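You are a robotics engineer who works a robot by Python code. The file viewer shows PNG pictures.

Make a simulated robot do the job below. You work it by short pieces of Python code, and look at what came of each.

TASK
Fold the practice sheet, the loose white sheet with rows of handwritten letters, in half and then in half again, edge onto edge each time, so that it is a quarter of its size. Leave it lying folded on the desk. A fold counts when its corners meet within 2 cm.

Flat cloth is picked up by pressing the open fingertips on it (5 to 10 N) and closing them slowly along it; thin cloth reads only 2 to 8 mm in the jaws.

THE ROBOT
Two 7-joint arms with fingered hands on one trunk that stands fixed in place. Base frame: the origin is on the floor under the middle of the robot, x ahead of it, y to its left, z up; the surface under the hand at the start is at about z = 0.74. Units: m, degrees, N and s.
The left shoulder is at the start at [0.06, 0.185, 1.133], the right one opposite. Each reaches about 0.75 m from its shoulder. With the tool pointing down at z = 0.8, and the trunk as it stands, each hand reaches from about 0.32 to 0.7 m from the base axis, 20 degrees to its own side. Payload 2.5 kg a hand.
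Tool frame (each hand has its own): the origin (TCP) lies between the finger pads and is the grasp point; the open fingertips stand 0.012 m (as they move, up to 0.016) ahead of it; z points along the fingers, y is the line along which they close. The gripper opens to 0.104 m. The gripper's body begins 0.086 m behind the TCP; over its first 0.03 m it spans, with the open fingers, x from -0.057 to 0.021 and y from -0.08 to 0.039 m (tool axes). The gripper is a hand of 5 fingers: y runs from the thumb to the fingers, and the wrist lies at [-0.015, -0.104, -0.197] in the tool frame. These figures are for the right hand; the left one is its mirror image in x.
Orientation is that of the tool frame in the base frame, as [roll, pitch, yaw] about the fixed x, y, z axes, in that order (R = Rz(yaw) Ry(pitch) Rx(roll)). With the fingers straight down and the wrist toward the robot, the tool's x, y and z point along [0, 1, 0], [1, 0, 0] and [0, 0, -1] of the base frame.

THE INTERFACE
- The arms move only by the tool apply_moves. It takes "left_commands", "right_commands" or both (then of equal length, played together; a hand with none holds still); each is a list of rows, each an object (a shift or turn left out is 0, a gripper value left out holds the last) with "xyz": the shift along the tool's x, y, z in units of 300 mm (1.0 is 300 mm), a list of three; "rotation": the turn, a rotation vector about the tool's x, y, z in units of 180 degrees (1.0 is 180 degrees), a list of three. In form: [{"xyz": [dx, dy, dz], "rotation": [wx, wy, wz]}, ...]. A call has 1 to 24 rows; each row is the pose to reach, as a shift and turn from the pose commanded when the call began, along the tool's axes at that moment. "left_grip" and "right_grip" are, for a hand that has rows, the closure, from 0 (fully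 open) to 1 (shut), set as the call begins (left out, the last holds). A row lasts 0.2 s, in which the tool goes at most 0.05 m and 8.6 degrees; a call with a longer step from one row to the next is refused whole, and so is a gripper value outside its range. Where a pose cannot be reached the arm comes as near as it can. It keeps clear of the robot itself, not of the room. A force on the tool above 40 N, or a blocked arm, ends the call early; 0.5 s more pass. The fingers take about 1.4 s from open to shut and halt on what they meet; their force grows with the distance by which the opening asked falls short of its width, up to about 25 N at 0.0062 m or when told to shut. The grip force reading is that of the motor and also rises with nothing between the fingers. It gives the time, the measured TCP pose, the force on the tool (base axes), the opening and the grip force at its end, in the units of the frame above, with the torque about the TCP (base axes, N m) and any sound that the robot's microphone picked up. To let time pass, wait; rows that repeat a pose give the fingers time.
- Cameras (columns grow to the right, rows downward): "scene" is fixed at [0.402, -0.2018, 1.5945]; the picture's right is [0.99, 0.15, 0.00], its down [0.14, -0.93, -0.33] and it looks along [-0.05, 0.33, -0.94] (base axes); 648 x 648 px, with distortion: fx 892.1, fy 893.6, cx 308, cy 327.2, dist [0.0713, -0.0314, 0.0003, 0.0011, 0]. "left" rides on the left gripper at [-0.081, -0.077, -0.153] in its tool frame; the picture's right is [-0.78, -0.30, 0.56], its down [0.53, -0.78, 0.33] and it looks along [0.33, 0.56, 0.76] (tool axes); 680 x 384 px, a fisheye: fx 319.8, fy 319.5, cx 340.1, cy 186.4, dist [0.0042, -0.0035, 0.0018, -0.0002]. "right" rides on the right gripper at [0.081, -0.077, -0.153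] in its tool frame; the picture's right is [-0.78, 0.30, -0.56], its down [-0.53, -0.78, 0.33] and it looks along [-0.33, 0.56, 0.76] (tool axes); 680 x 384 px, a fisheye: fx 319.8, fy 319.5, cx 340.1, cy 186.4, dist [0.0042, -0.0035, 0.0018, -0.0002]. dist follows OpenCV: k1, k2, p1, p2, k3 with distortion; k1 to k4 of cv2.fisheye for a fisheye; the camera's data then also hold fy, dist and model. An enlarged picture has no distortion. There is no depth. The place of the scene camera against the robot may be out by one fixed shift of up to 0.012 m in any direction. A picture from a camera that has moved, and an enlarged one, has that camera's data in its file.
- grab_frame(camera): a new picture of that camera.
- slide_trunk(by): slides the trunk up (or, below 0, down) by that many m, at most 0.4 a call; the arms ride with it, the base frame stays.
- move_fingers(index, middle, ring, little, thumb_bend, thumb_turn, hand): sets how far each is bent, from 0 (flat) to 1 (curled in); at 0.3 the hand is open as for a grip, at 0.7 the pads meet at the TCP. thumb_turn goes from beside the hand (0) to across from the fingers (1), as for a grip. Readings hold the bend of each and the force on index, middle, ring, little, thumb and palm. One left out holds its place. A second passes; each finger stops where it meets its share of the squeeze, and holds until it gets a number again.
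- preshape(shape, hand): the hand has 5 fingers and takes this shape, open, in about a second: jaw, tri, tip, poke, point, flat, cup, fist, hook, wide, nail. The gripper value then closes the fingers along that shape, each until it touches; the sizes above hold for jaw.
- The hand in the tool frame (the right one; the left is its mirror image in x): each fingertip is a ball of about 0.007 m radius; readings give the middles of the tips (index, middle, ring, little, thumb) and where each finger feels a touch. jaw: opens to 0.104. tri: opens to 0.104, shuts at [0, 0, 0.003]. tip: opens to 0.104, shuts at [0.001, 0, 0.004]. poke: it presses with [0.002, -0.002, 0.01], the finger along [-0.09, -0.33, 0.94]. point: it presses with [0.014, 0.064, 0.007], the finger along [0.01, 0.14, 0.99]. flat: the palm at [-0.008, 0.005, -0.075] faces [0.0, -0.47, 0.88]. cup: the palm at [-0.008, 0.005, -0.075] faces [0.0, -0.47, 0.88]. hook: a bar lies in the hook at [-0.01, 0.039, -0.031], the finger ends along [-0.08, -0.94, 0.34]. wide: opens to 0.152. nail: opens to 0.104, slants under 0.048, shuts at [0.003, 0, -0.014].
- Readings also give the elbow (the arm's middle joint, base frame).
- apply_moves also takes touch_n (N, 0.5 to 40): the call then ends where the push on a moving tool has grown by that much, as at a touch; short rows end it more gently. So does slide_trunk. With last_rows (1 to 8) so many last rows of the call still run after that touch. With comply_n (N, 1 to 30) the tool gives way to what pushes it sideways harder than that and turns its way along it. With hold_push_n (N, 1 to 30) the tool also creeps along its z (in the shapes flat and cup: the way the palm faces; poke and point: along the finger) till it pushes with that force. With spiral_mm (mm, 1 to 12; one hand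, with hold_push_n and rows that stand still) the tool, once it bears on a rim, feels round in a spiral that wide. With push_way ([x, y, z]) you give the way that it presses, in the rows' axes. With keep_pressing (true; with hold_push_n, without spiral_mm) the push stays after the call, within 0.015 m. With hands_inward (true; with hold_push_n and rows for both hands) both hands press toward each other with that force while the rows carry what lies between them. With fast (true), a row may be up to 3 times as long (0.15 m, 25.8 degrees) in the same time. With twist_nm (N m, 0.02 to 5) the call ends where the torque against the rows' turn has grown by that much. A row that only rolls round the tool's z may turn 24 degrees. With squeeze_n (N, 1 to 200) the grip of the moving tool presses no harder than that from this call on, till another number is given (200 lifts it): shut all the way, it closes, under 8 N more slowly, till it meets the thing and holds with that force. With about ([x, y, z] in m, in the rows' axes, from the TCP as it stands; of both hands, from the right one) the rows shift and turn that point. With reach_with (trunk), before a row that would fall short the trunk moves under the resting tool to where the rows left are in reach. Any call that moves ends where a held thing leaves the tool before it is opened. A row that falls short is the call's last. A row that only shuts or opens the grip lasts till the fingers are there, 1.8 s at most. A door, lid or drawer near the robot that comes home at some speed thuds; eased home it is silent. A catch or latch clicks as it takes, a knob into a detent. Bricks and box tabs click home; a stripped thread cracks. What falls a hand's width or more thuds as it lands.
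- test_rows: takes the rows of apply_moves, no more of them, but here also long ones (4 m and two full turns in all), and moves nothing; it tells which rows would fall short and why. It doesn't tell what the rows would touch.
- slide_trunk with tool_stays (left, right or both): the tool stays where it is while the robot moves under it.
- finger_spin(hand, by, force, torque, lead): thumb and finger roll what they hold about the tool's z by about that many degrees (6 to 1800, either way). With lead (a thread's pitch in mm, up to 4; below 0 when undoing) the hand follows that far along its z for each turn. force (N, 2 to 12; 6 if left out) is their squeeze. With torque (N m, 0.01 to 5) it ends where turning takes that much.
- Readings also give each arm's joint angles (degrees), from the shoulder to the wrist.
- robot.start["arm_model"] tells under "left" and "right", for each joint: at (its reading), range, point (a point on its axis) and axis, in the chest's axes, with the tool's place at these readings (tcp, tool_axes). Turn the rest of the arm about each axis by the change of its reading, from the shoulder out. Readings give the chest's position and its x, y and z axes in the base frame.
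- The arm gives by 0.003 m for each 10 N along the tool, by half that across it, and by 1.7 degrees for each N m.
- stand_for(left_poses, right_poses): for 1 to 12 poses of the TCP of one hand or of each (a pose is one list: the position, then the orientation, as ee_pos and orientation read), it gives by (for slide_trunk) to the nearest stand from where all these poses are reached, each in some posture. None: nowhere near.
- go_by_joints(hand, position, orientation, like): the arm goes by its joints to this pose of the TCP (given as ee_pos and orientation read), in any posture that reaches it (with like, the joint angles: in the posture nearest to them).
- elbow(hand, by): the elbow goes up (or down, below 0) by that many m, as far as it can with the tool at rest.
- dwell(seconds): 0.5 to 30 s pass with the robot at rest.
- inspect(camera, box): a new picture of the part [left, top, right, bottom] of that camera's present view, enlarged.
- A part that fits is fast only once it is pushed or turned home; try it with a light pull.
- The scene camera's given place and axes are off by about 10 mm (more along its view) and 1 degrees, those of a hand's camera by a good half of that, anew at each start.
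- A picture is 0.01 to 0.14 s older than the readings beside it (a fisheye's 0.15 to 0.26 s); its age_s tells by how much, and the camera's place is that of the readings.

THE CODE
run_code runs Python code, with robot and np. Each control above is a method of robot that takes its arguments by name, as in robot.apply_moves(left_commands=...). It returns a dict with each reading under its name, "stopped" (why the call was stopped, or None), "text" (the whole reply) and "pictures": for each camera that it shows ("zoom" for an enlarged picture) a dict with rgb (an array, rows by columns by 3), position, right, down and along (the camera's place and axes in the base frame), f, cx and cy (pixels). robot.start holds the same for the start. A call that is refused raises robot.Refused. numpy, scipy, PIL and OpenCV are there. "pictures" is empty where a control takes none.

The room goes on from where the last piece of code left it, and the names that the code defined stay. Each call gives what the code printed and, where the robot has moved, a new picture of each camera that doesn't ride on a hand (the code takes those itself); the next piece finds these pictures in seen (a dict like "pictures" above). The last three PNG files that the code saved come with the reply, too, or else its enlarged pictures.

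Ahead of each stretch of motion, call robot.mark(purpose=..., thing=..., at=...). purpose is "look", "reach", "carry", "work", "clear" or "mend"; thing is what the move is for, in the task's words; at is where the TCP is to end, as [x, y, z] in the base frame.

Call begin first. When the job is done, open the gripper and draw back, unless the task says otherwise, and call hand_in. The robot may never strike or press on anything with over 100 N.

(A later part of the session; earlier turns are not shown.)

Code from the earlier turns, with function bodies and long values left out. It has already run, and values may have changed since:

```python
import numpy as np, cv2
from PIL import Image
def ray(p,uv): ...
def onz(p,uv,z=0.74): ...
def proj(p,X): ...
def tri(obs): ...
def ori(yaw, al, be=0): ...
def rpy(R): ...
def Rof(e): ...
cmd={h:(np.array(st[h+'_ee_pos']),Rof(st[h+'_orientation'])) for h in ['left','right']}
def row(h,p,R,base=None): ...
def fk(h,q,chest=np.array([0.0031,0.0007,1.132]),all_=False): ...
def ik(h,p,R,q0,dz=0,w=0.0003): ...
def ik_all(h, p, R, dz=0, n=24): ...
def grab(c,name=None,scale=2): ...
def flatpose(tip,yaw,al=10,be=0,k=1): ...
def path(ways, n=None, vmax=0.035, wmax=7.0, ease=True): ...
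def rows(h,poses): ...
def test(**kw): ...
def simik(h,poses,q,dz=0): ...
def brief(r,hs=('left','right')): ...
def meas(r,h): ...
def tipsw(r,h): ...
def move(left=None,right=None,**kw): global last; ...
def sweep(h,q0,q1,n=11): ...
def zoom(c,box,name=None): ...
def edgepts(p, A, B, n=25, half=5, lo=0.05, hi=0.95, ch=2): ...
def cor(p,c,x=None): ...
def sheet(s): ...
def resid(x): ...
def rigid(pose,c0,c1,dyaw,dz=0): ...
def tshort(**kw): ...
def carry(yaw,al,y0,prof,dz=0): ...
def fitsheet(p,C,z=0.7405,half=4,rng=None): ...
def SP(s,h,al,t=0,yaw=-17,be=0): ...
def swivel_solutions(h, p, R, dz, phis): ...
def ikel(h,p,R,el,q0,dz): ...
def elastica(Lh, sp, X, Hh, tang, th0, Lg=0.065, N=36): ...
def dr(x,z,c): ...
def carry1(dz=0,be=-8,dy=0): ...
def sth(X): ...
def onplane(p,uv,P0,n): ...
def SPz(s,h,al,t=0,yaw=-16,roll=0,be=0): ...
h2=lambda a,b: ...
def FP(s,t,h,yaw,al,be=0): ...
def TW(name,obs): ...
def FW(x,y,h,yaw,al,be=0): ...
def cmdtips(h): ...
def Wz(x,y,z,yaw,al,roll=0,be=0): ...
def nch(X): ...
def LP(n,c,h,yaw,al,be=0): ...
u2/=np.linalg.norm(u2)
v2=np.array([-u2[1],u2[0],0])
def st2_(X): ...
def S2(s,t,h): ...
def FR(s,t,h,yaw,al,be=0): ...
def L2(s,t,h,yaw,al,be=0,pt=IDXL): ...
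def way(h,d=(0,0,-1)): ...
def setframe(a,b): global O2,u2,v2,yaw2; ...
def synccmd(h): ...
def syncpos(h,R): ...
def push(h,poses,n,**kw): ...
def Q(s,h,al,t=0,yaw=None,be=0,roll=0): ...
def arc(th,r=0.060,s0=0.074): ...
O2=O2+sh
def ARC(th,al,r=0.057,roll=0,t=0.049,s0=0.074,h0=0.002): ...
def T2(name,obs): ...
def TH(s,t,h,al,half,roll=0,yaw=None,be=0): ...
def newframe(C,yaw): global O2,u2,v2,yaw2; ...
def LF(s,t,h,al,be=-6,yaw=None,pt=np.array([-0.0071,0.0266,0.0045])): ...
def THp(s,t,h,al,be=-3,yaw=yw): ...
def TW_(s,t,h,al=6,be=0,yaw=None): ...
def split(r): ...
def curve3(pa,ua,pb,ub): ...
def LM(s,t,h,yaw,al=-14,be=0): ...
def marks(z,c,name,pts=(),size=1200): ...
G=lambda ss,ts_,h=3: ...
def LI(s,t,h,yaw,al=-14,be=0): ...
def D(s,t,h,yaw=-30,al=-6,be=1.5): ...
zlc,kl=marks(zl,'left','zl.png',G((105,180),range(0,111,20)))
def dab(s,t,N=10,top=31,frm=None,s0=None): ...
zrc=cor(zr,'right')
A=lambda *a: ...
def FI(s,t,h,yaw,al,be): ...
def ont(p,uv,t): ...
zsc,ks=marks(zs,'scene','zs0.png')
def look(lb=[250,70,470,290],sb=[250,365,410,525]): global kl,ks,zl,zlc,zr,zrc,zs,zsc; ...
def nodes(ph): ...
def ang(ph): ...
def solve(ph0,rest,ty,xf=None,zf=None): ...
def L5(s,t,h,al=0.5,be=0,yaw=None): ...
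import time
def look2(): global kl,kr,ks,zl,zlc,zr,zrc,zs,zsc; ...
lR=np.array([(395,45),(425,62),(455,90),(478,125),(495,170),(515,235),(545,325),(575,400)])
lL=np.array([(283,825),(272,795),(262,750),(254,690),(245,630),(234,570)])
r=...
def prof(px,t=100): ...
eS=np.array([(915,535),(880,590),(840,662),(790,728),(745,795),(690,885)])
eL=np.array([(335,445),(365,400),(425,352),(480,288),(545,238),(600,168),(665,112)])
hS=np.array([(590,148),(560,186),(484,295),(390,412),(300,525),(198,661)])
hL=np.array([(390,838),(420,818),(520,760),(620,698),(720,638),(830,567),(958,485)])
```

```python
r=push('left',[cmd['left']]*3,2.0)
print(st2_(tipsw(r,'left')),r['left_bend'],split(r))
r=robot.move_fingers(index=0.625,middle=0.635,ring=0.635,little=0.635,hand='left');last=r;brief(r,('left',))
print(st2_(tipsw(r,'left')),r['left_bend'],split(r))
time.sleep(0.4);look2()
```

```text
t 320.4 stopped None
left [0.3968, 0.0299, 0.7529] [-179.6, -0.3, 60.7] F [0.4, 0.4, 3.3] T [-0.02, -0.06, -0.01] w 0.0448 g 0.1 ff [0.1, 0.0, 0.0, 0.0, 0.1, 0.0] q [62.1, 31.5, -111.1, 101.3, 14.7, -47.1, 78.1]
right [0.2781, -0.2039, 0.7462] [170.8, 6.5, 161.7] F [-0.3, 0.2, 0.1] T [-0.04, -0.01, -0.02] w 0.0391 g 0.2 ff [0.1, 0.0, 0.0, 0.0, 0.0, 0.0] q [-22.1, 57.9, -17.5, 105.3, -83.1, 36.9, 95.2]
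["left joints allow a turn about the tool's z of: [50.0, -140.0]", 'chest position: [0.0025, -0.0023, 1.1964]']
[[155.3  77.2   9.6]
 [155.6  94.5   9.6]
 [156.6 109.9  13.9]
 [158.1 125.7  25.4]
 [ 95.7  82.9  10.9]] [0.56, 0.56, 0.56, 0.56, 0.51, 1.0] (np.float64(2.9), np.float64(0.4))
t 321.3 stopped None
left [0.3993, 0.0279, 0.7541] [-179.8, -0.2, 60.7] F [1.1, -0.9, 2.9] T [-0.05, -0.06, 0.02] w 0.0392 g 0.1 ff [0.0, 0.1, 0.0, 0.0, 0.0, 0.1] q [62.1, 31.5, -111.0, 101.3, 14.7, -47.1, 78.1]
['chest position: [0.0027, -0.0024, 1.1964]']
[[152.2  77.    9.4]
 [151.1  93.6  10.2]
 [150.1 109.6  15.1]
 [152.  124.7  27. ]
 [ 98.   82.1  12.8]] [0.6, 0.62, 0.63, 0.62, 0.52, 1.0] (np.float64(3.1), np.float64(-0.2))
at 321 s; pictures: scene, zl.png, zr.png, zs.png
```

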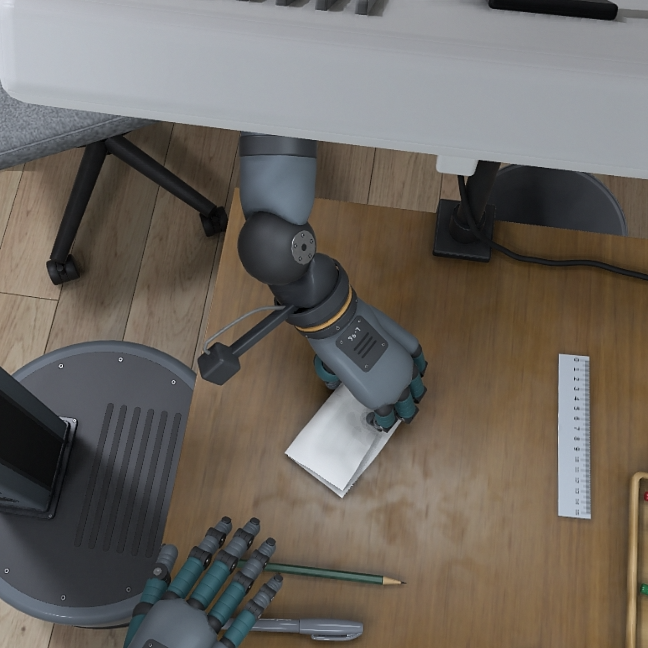

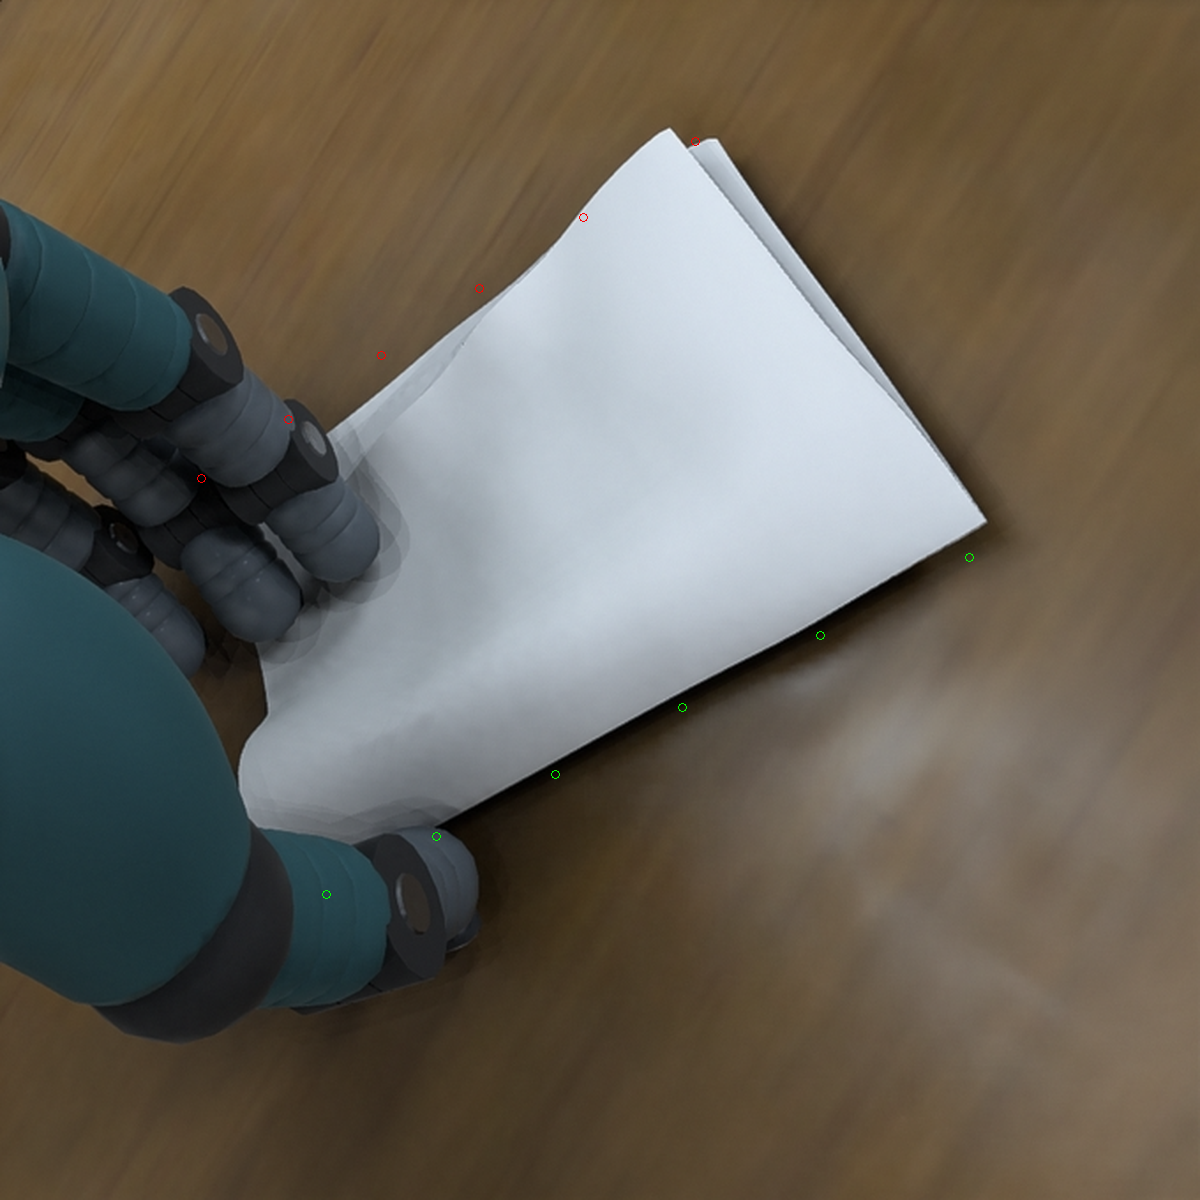

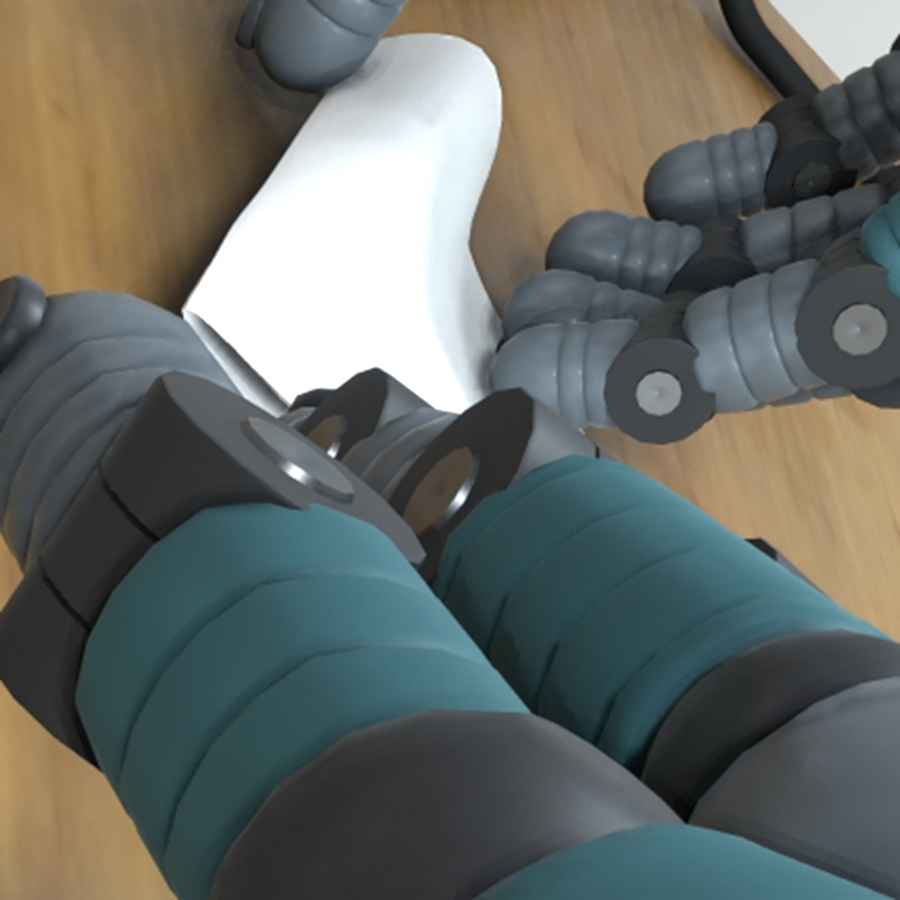

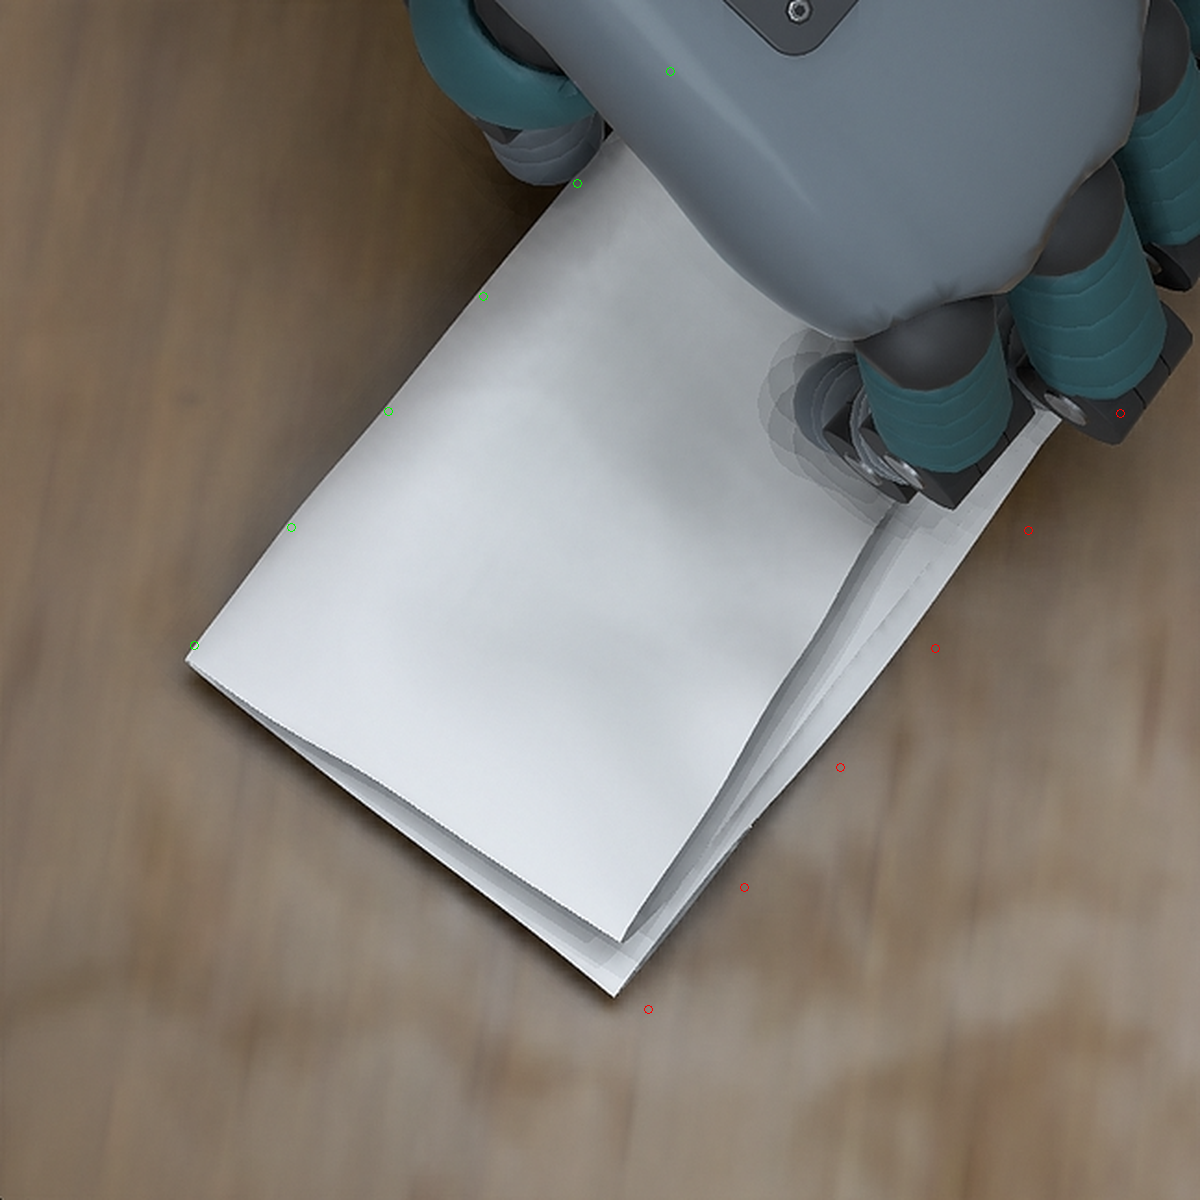

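```python
im=Image.fromarray(zoom('right',[385,55,425,105])['rgb']);
z2=zoom('right',[385,55,435,105]);z2c,k2=marks(z2,'right','z2.png',[],size=1000)
prof([(378,42),(410,33),(455,35),(482,47),(497,70),(502,115),(494,160),(478,205),(470,245),(483,285),(500,325)])
print(ont(zlc,np.array([(255,822),(243,800),(238,778),(243,752),(256,730),(268,714),(265,685),(257,645)])/kl,100))
T2('TR',[(zsc,A(622,941)/ks),(zlc,A(669,129)/kl)]);T2('BR',[(zsc,A(615,996)/ks),(zlc,A(716,140)/kl)])
eS=np.array([(890,510),(850,578),(810,645),(765,712),(715,805),(670,875)])
eL=np.array([(345,480),(380,435),(430,385),(480,320),(545,253),(600,188),(669,129)])
print(curve3(zsc,eS/ks,zlc,eL/kl))
print(st2_(onz(zsc,np.array([(1057,425),(980,535),(900,645),(800,770),(700,895)])/ks,0.7392+0.002)))
```

```text
[[105.8, 11.3], [107.5, 15.3], [111.4, 19.8], [114.9, 21.7], [118.5, 21.5], [123.6, 18.7], [127.7, 14.4], [131.3, 9.2], [135.1, 5.2], [140.6, 3.4], [146.6, 2.0]]
slopes [ 67.  49.  28.  -3. -29. -46. -55. -46. -18. -13.] len [4.3 6.  4.  3.6 5.8 5.9 6.3 5.5 5.8 6.2]
[[114.8 100.   16.2]
 [118.  100.   17.6]
 [121.4 100.   17.4]
 [125.9 100.   14.2]
 [130.4 100.    9. ]
 [133.9 100.    4.2]
 [139.3 100.    2.6]
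 [146.9 100.    1.3]]
TR [173.4   2.1  18. ] [0.4 0.4]
BR [175.8  -2.1   6.1] [0.5 0.5]
[[164.4  70.6   3.5   0.1]
 [166.1  59.7   6.    0.1]
 [167.7  49.1   8.1   0. ]
 [168.9  37.8  12.1   0.1]
 [171.5  24.1  13.7   0.1]
 [172.8  13.2  16.5   0.1]]
[[174.3  93.8   2. ]
 [175.4  75.8   2. ]
 [176.1  57.7   2. ]
 [176.1  36.6   2. ]
 [176.   15.8   2. ]]
at 321 s; pictures: z2.png
```

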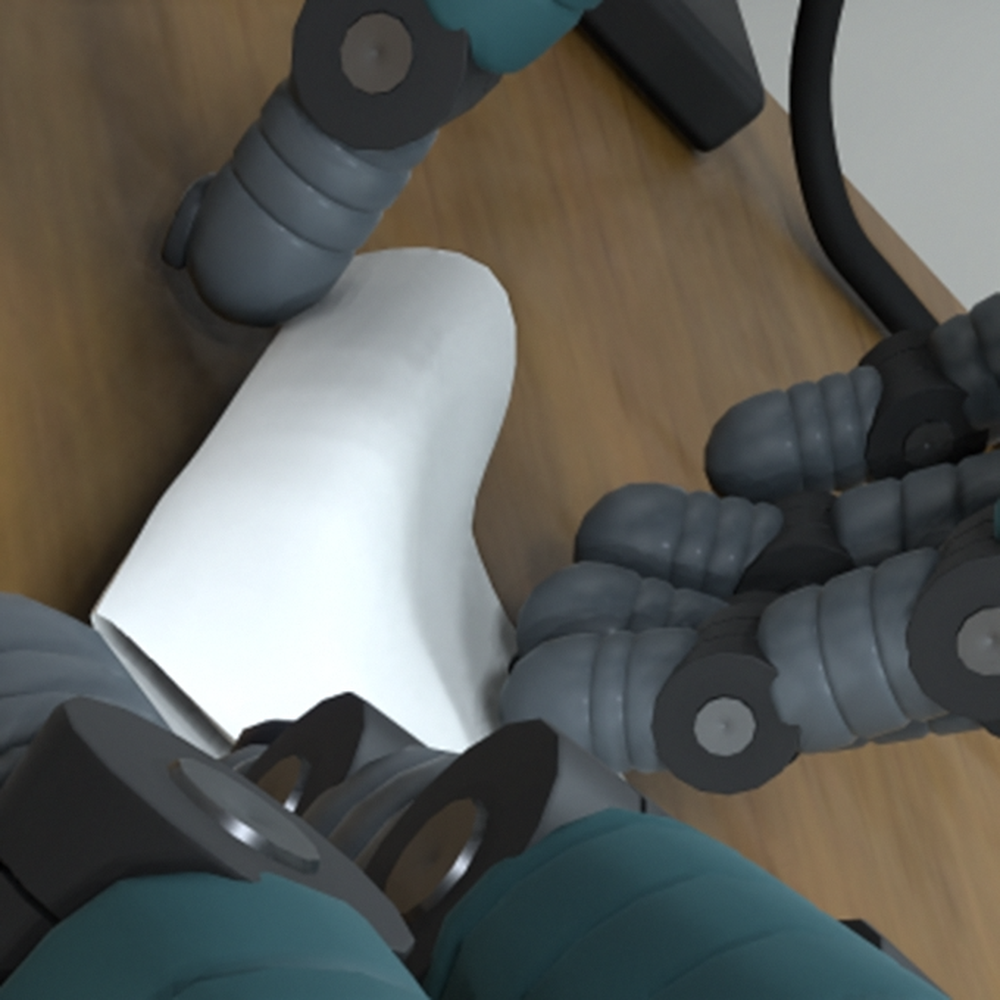

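```python
R=cmd['left'][1];syncpos('left',R);P=cmd['left'][0]
end=LI(150,114,52,yaw2,-4,6)
robot.mark(purpose='clear',thing='folded practice sheet',at=[float(x) for x in end[0]])
r=move(left=[(P+[0,0,0.002],R),(P+[0,0,0.005],R)])
if r['stopped']: syncpos('left',R)
P=cmd['left'][0]
pl=path([cmd['left'],(P+[0,0,0.016]-u2*0.003,R),(P+[0,0,0.034]-u2*0.006+v2*0.008,R),end],n=8)
r=move(left=pl,left_grip=0.23)
print(st2_(tipsw(r,'left')),r['left_bend'])
time.sleep(0.8);look2()
```

```text
t 322.1 stopped None
left [0.3959, 0.0286, 0.7557] [-179.3, -0.1, 60.7] F [-0.2, 0.7, 0.5] T [0.02, -0.03, 0.03] w 0.037 g 0.1 ff [0.0, 0.1, 0.0, 0.0, 0.0, 0.0] q [62.7, 31.9, -111.0, 102.4, 15.5, -47.7, 77.7]
right [0.2782, -0.2038, 0.7463] [170.8, 6.5, 161.7] F [0.2, -0.9, -0.2] T [0.0, -0.04, -0.01] w 0.0391 g 0.0 ff [0.0, 0.0, 0.0, 0.0, 0.0, 0.1] q [-22.2, 58.0, -17.4, 105.3, -83.1, 36.9, 95.2]
["left joints allow a turn about the tool's z of: [50.0, -140.0]", 'chest position: [0.0029, -0.0023, 1.1963]']
t 324.2 stopped None
left [0.3935, 0.0758, 0.7986] [-175.2, -6.1, 59.8] F [0.7, 0.0, 0.5] T [0.03, 0.0, 0.01] w 0.0818 g 0.0 ff [0.1, 0.0, 0.0, 0.1, 0.1, 0.0] q [72.5, 38.4, -113.9, 113.0, 25.1, -54.9, 70.7]
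right [0.2782, -0.2036, 0.7463] [170.8, 6.5, 161.7] F [0.9, -0.6, 0.2] T [0.02, -0.01, 0.02] w 0.0391 g 0.1 ff [0.0, 0.0, 0.1, 0.1, 0.0, 0.0] q [-22.2, 58.0, -17.4, 105.5, -83.1, 36.9, 95.3]
["left joints allow a turn about the tool's z of: [40.0, -130.0]", 'chest position: [0.0026, -0.0014, 1.1963]']
[[150.9 116.4  50.4]
 [151.1 132.8  52.7]
 [151.3 148.   57.5]
 [153.2 162.2  73.4]
 [ 56.9 120.6  59.9]] [0.39, 0.39, 0.39, 0.4, 0.39, 0.99]
at 324 s; pictures: scene, zl.png, zr.png, zs.png
```

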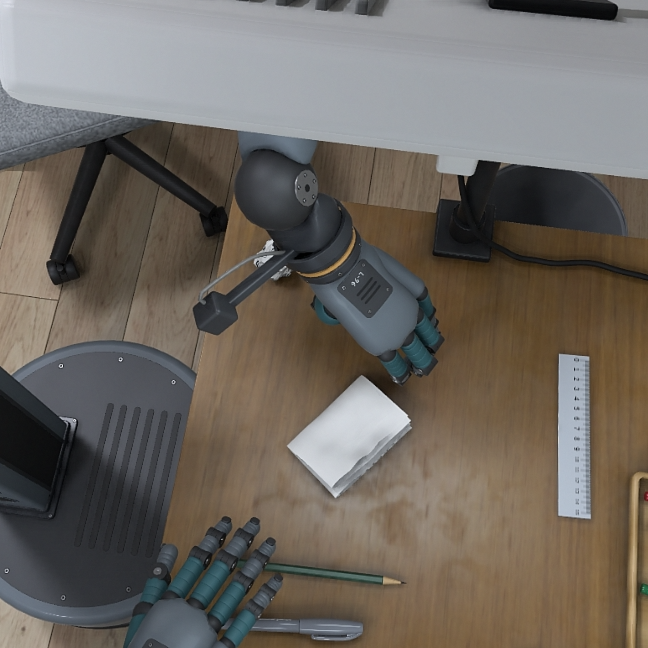

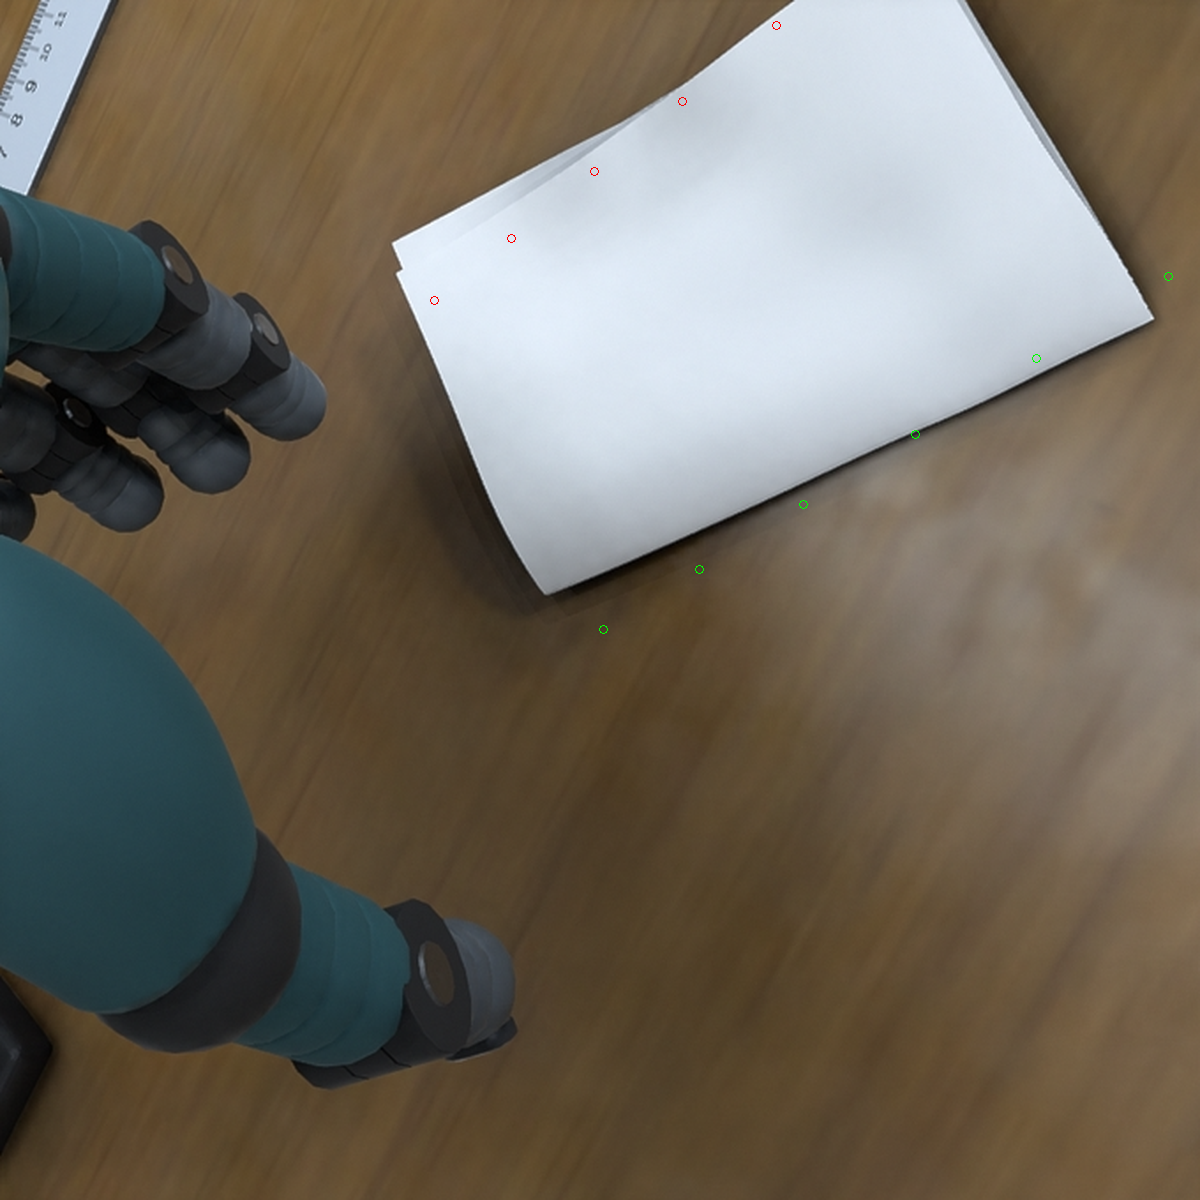

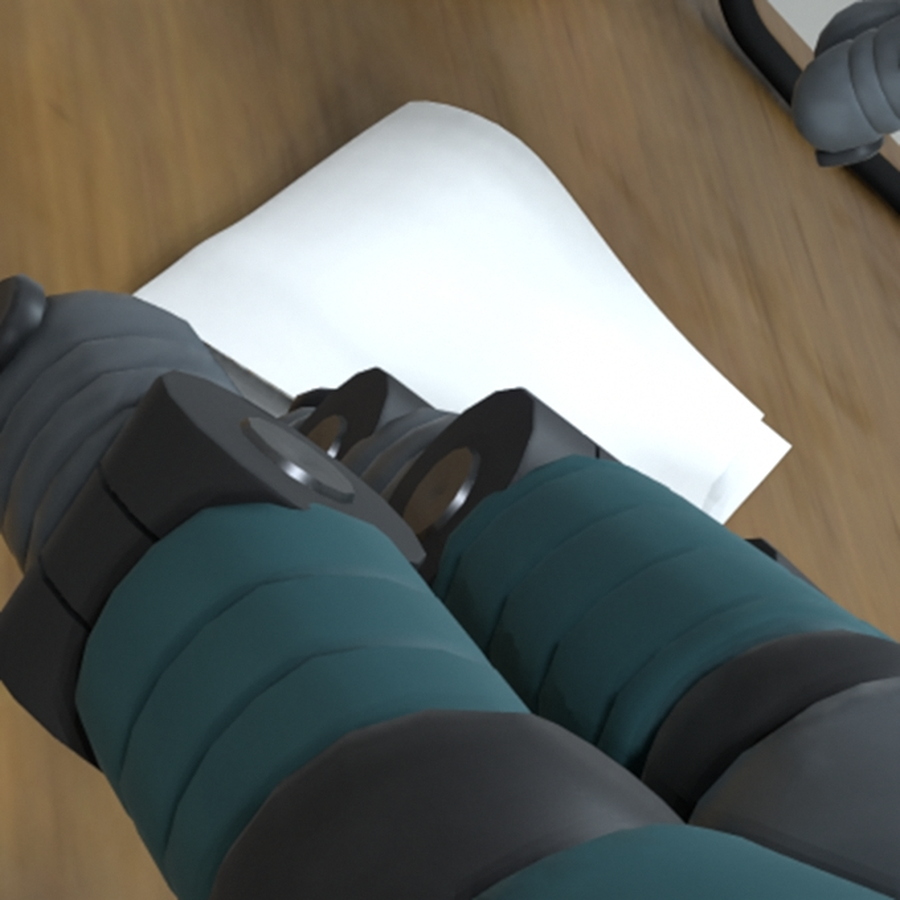

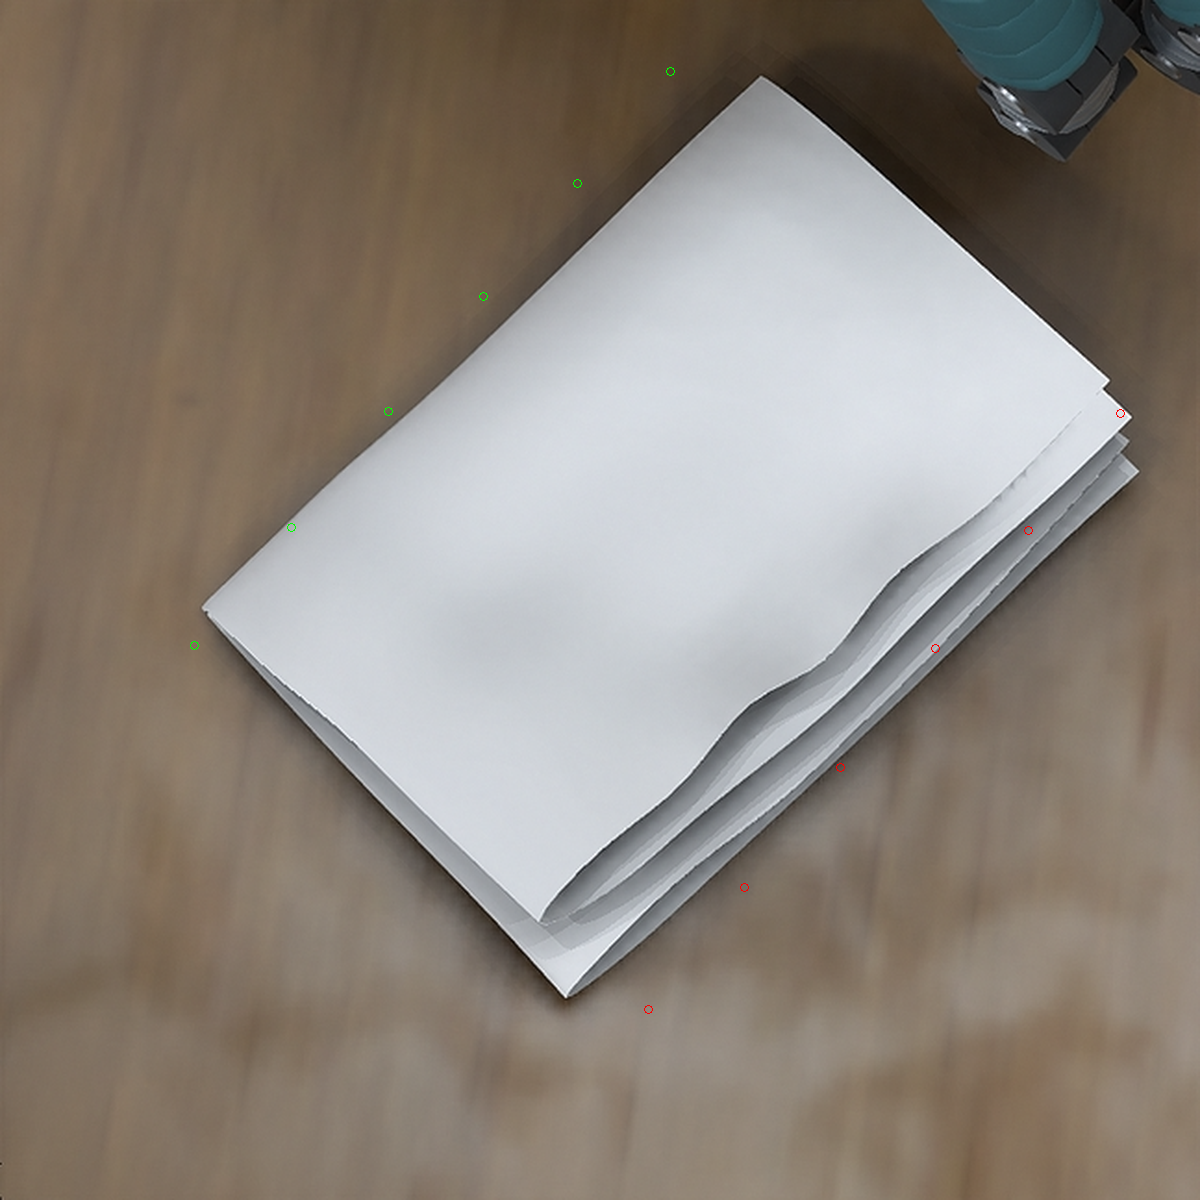

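```python
X4=T2('L4',[(zsc,A(1109,380)/ks),(zlc,A(396,273)/kl),(zrc,A(765,414)/kr)])
X3=T2('L3',[(zsc,A(1131,417)/ks),(zlc,A(392,243)/kl),(zrc,A(792,446)/kr)])
XH=T2('HL',[(zsc,A(762,76)/ks),(zlc,A(547,595)/kl),(zrc,A(413,101)/kr)])
XR=T2('HR',[(zsc,A(203,608)/ks),(zlc,A(1155,319)/kl)])
for nm,px in (('L1',(1139,471)),('L2',(1129,441)),('BR',(567,997)),('TR',(540,921))):
    print(nm,[st2_(onz(zsc,np.array([px])/ks,0.7392+h/1e3))[0].tolist() for h in (0,5,10,15,20,25)])
look([260,10,500,250],sb=[260,365,420,525])
```

```text
L4 [177.3  97.   23.9] [0.7 1.  0.7]
L3 [182.5  94.6  24.9] [0.7 1.1 0.7]
HL [115.  105.2   8.2] [0.9 1.3 0.7]
HR [102.    4.8  -0.7] [0.3 0.3]
L1 [[186.2, 96.1, 0.0], [186.6, 94.8, 5.0], [187.0, 93.6, 10.0], [187.4, 92.3, 15.0], [187.8, 91.0, 20.0], [188.2, 89.7, 25.0]]
L2 [[182.8, 98.5, 0.0], [183.2, 97.2, 5.0], [183.6, 95.9, 10.0], [184.0, 94.6, 15.0], [184.4, 93.4, 20.0], [184.8, 92.1, 25.0]]
BR [[170.7, -4.8, 0.0], [171.2, -5.5, 5.0], [171.6, -6.2, 10.0], [172.1, -6.8, 15.0], [172.6, -7.5, 20.0], [173.1, -8.2, 25.0]]
TR [[161.9, 0.6, 0.0], [162.5, -0.1, 5.0], [163.0, -0.8, 10.0], [163.5, -1.5, 15.0], [164.1, -2.2, 20.0], [164.6, -3.0, 25.0]]
at 324 s; pictures: zl.png, zr.png, zs.png
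```

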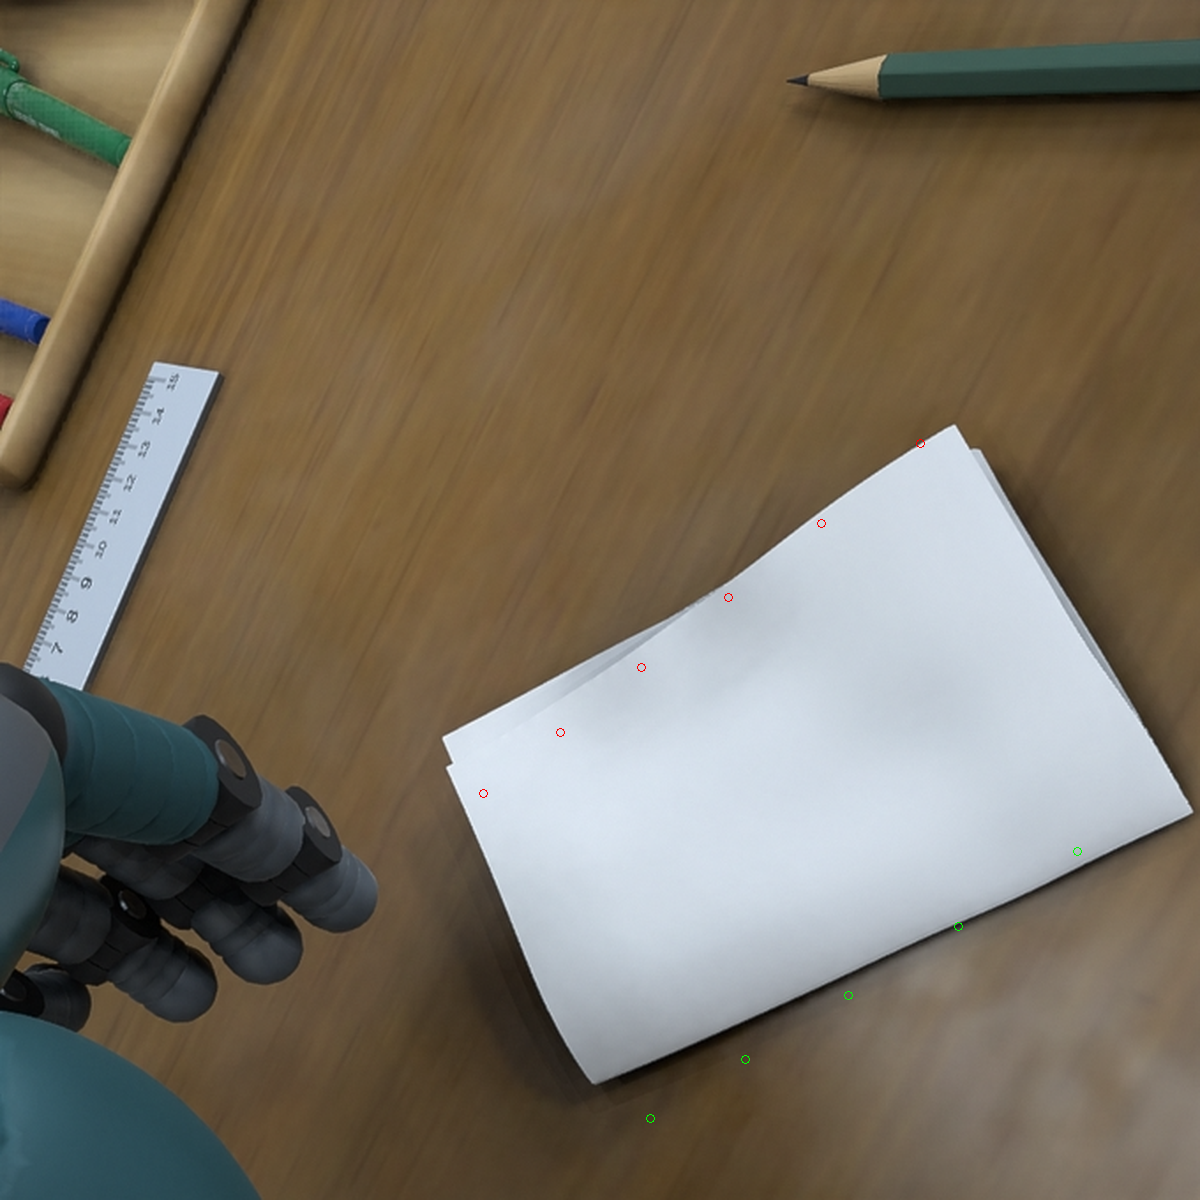

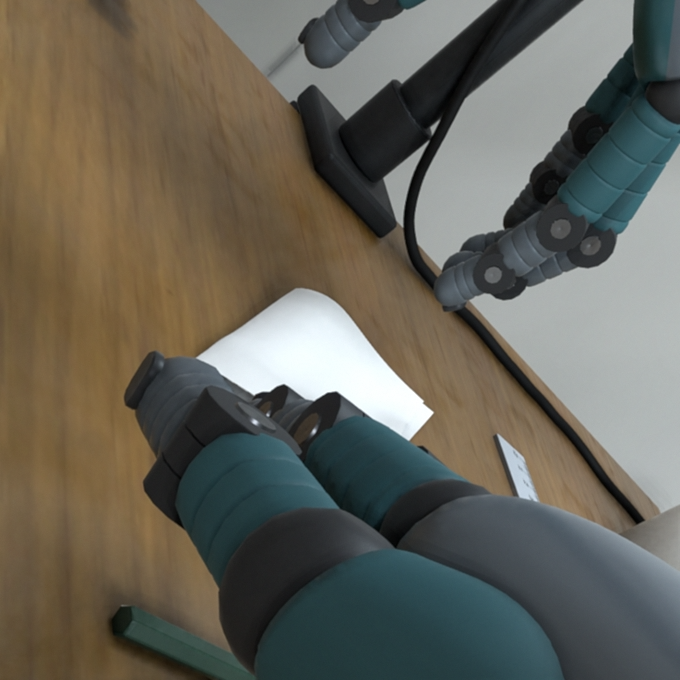

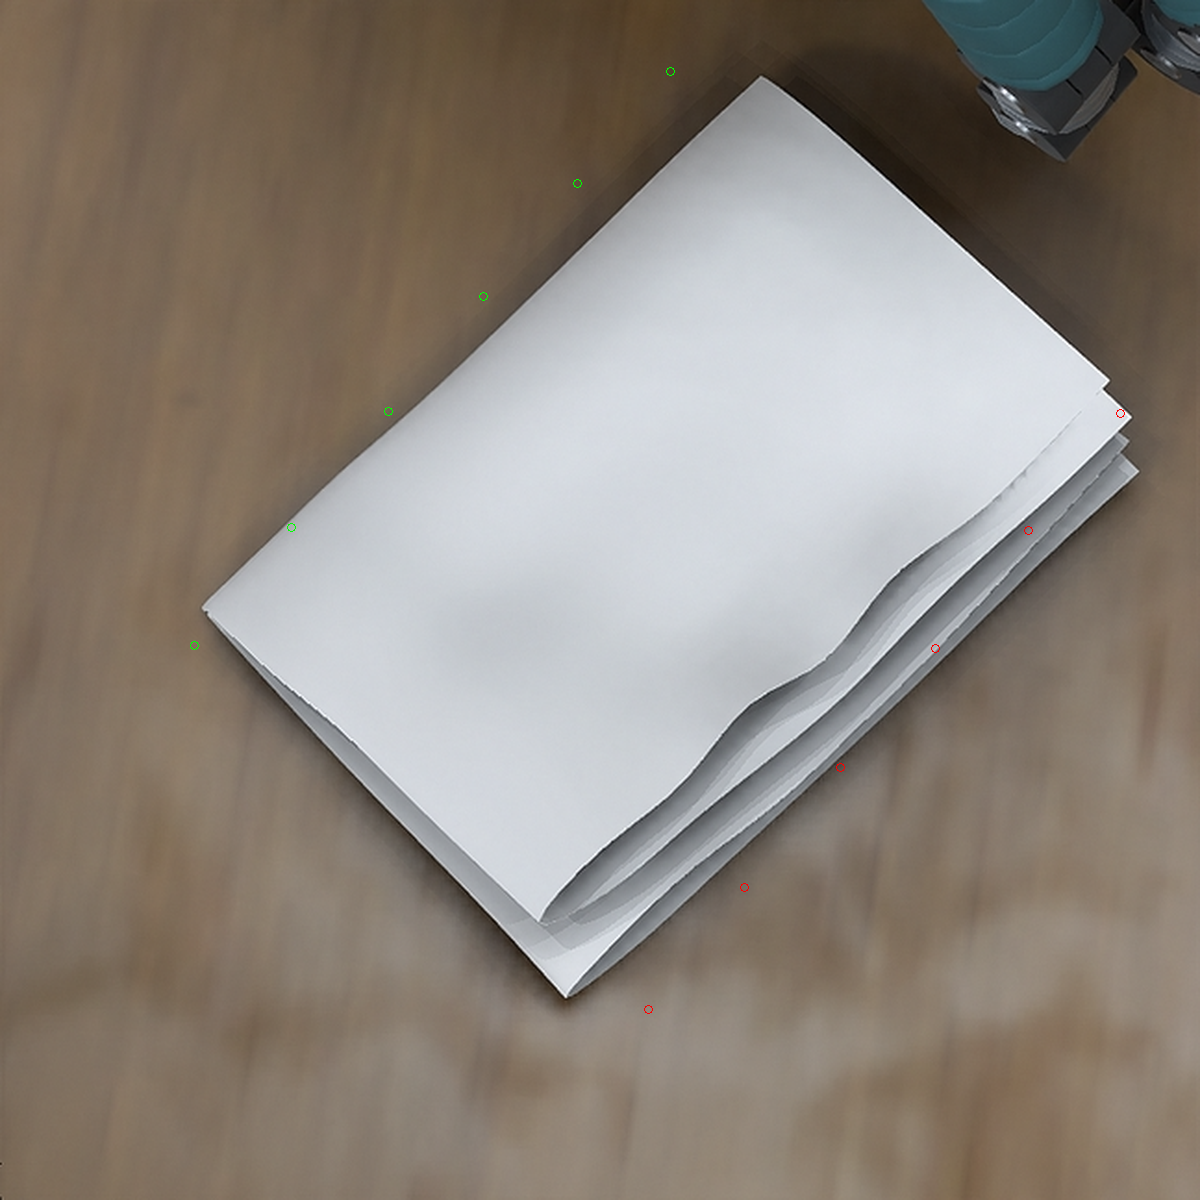

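```python
XT=T2('TR',[(zsc,A(540,921)/ks),(zlc,A(955,425)/kl)])
XB=T2('BR',[(zsc,A(567,997)/ks),(zlc,A(979,449)/kl)])
XR=T2('HR',[(zsc,A(203,608)/ks),(zlc,A(1193,812)/kl)])
X4=T2('L4',[(zsc,A(1109,380)/ks),(zlc,A(446,767)/kl)])
X3=T2('L3',[(zsc,A(1131,417)/ks),(zlc,A(442,738)/kl)])
XH=T2('HL',[(zsc,A(762,76)/ks),(zlc,A(595,1084)/kl)])
print('TR-BR',np.linalg.norm(XT-XB)*1e3,'L4-L3',np.linalg.norm(X4-X3)*1e3)
for h in (0,2,4,6,8,10,12):
    X=onz(zsc,np.array([(1139,471)])/ks,0.7392+h/1e3)[0];print(h,st2_(X)[0],'to BR',round(np.linalg.norm(X-XB)*1e3,1),'to HL',round(np.linalg.norm(X-XH)*1e3,1),'to L4',round(np.linalg.norm(X-X4)*1e3,1),'to L3',round(np.linalg.norm(X-X3)*1e3,1))
print(np.linalg.norm(X4-XT)*1e3,np.linalg.norm(X3-XT)*1e3)
z3=zoom('scene',[385,400,425,440]);z3c,k3=marks(z3,'scene','z3.png',[],size=1000)
```

```text
TR [164.5  -3.1  24.5] [0.2 0.2]
BR [171.   -5.6   4.5] [0.2 0.2]
HR [102.1   4.8  -0.5] [0.2 0.2]
L4 [177.8  97.5  21.6] [0.2 0.2]
L3 [183.   95.2  22.5] [0.2 0.2]
HL [115.3 106.3   4.4] [0.4 0.4]
TR-BR 21.225641416889445 L4-L3 5.760885570833939
0 [186.2  96.1   0. ] to BR 102.9 to HL 71.8 to L4 23.2 to L3 22.8
2 [186.4  95.6   2. ] to BR 102.4 to HL 71.9 to L4 21.5 to L3 20.8
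4 [186.5  95.1   4. ] to BR 101.9 to HL 72.1 to L4 19.8 to L3 18.9
6 [186.7  94.6   6. ] to BR 101.4 to HL 72.4 to L4 18.2 to L3 16.9
8 [186.8  94.1   8. ] to BR 101.0 to HL 72.7 to L4 16.7 to L3 15.1
10 [187.   93.6  10. ] to BR 100.6 to HL 73.1 to L4 15.3 to L3 13.3
12 [187.1  93.   12. ] to BR 100.2 to HL 73.5 to L4 14.2 to L3 11.5
101.52620441415655 100.02114095950888
at 324 s; pictures: z3.png
```

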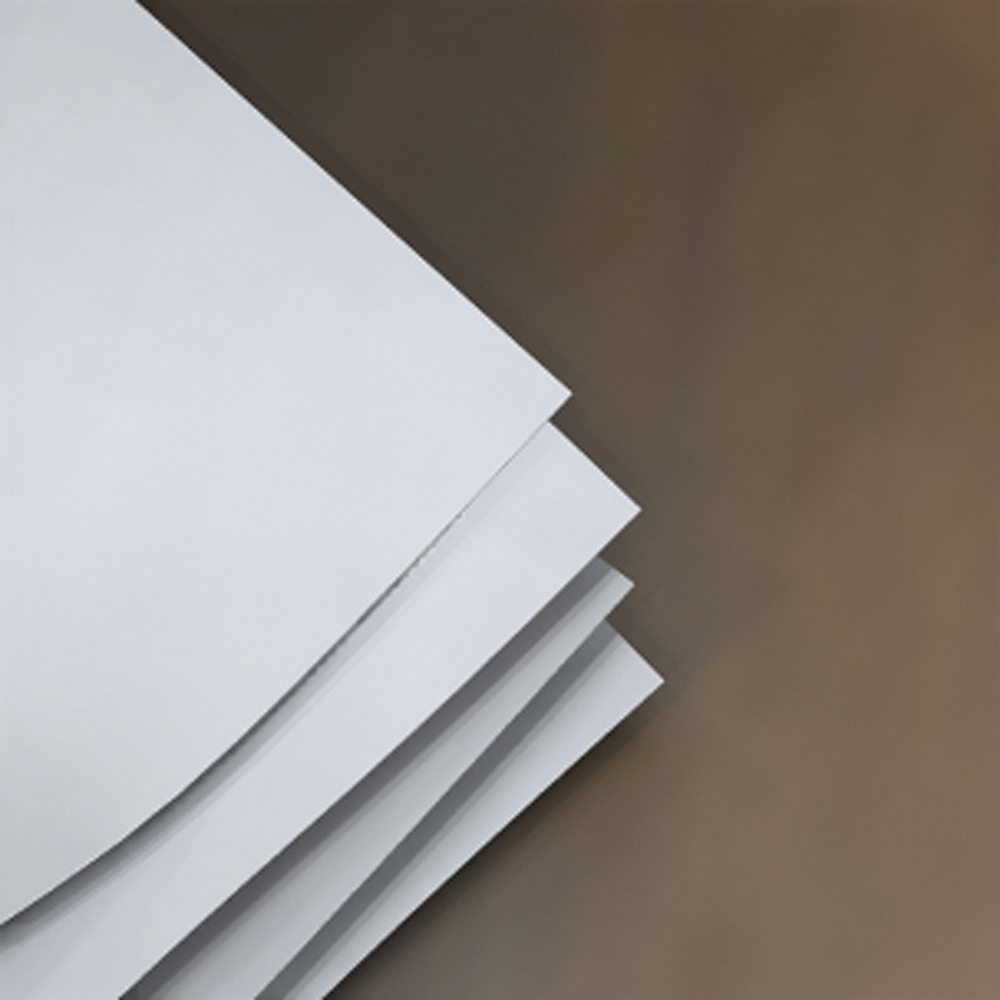

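```python
d=XH-XR;d[2]=0;yh=np.degrees(np.arctan2(d[1],d[0]))-90
d2=XB-XR;yc=np.degrees(np.arctan2(d2[1],d2[0]));print(yh,yc)
C,H,HL=XB,XR,XH
newframe(C,(yh+yc)/2);print(yaw2,O2)
for n_,X in (('BR',XB),('TR',XT),('HR',XR),('HL',XH),('L4',X4),('L3',X3)): print(n_,st2_(X)[0])
z2=zoom('right',[385,65,440,120]);z2c,k2=marks(z2,'right','z2.png',[],size=1000)
```

```text
-37.539765028206766 -38.74586936607935
-38.14281719714306 [0.2459 0.044  0.7392]
BR [180.   -0.    4.5]
TR [173.1   1.6  24.5]
HR [110.3   0.7  -0.5]
HL [109.2 103.    4.4]
L4 [172.3 103.   21.6]
L3 [177.8 101.5  22.5]
at 324 s; pictures: z2.png
```

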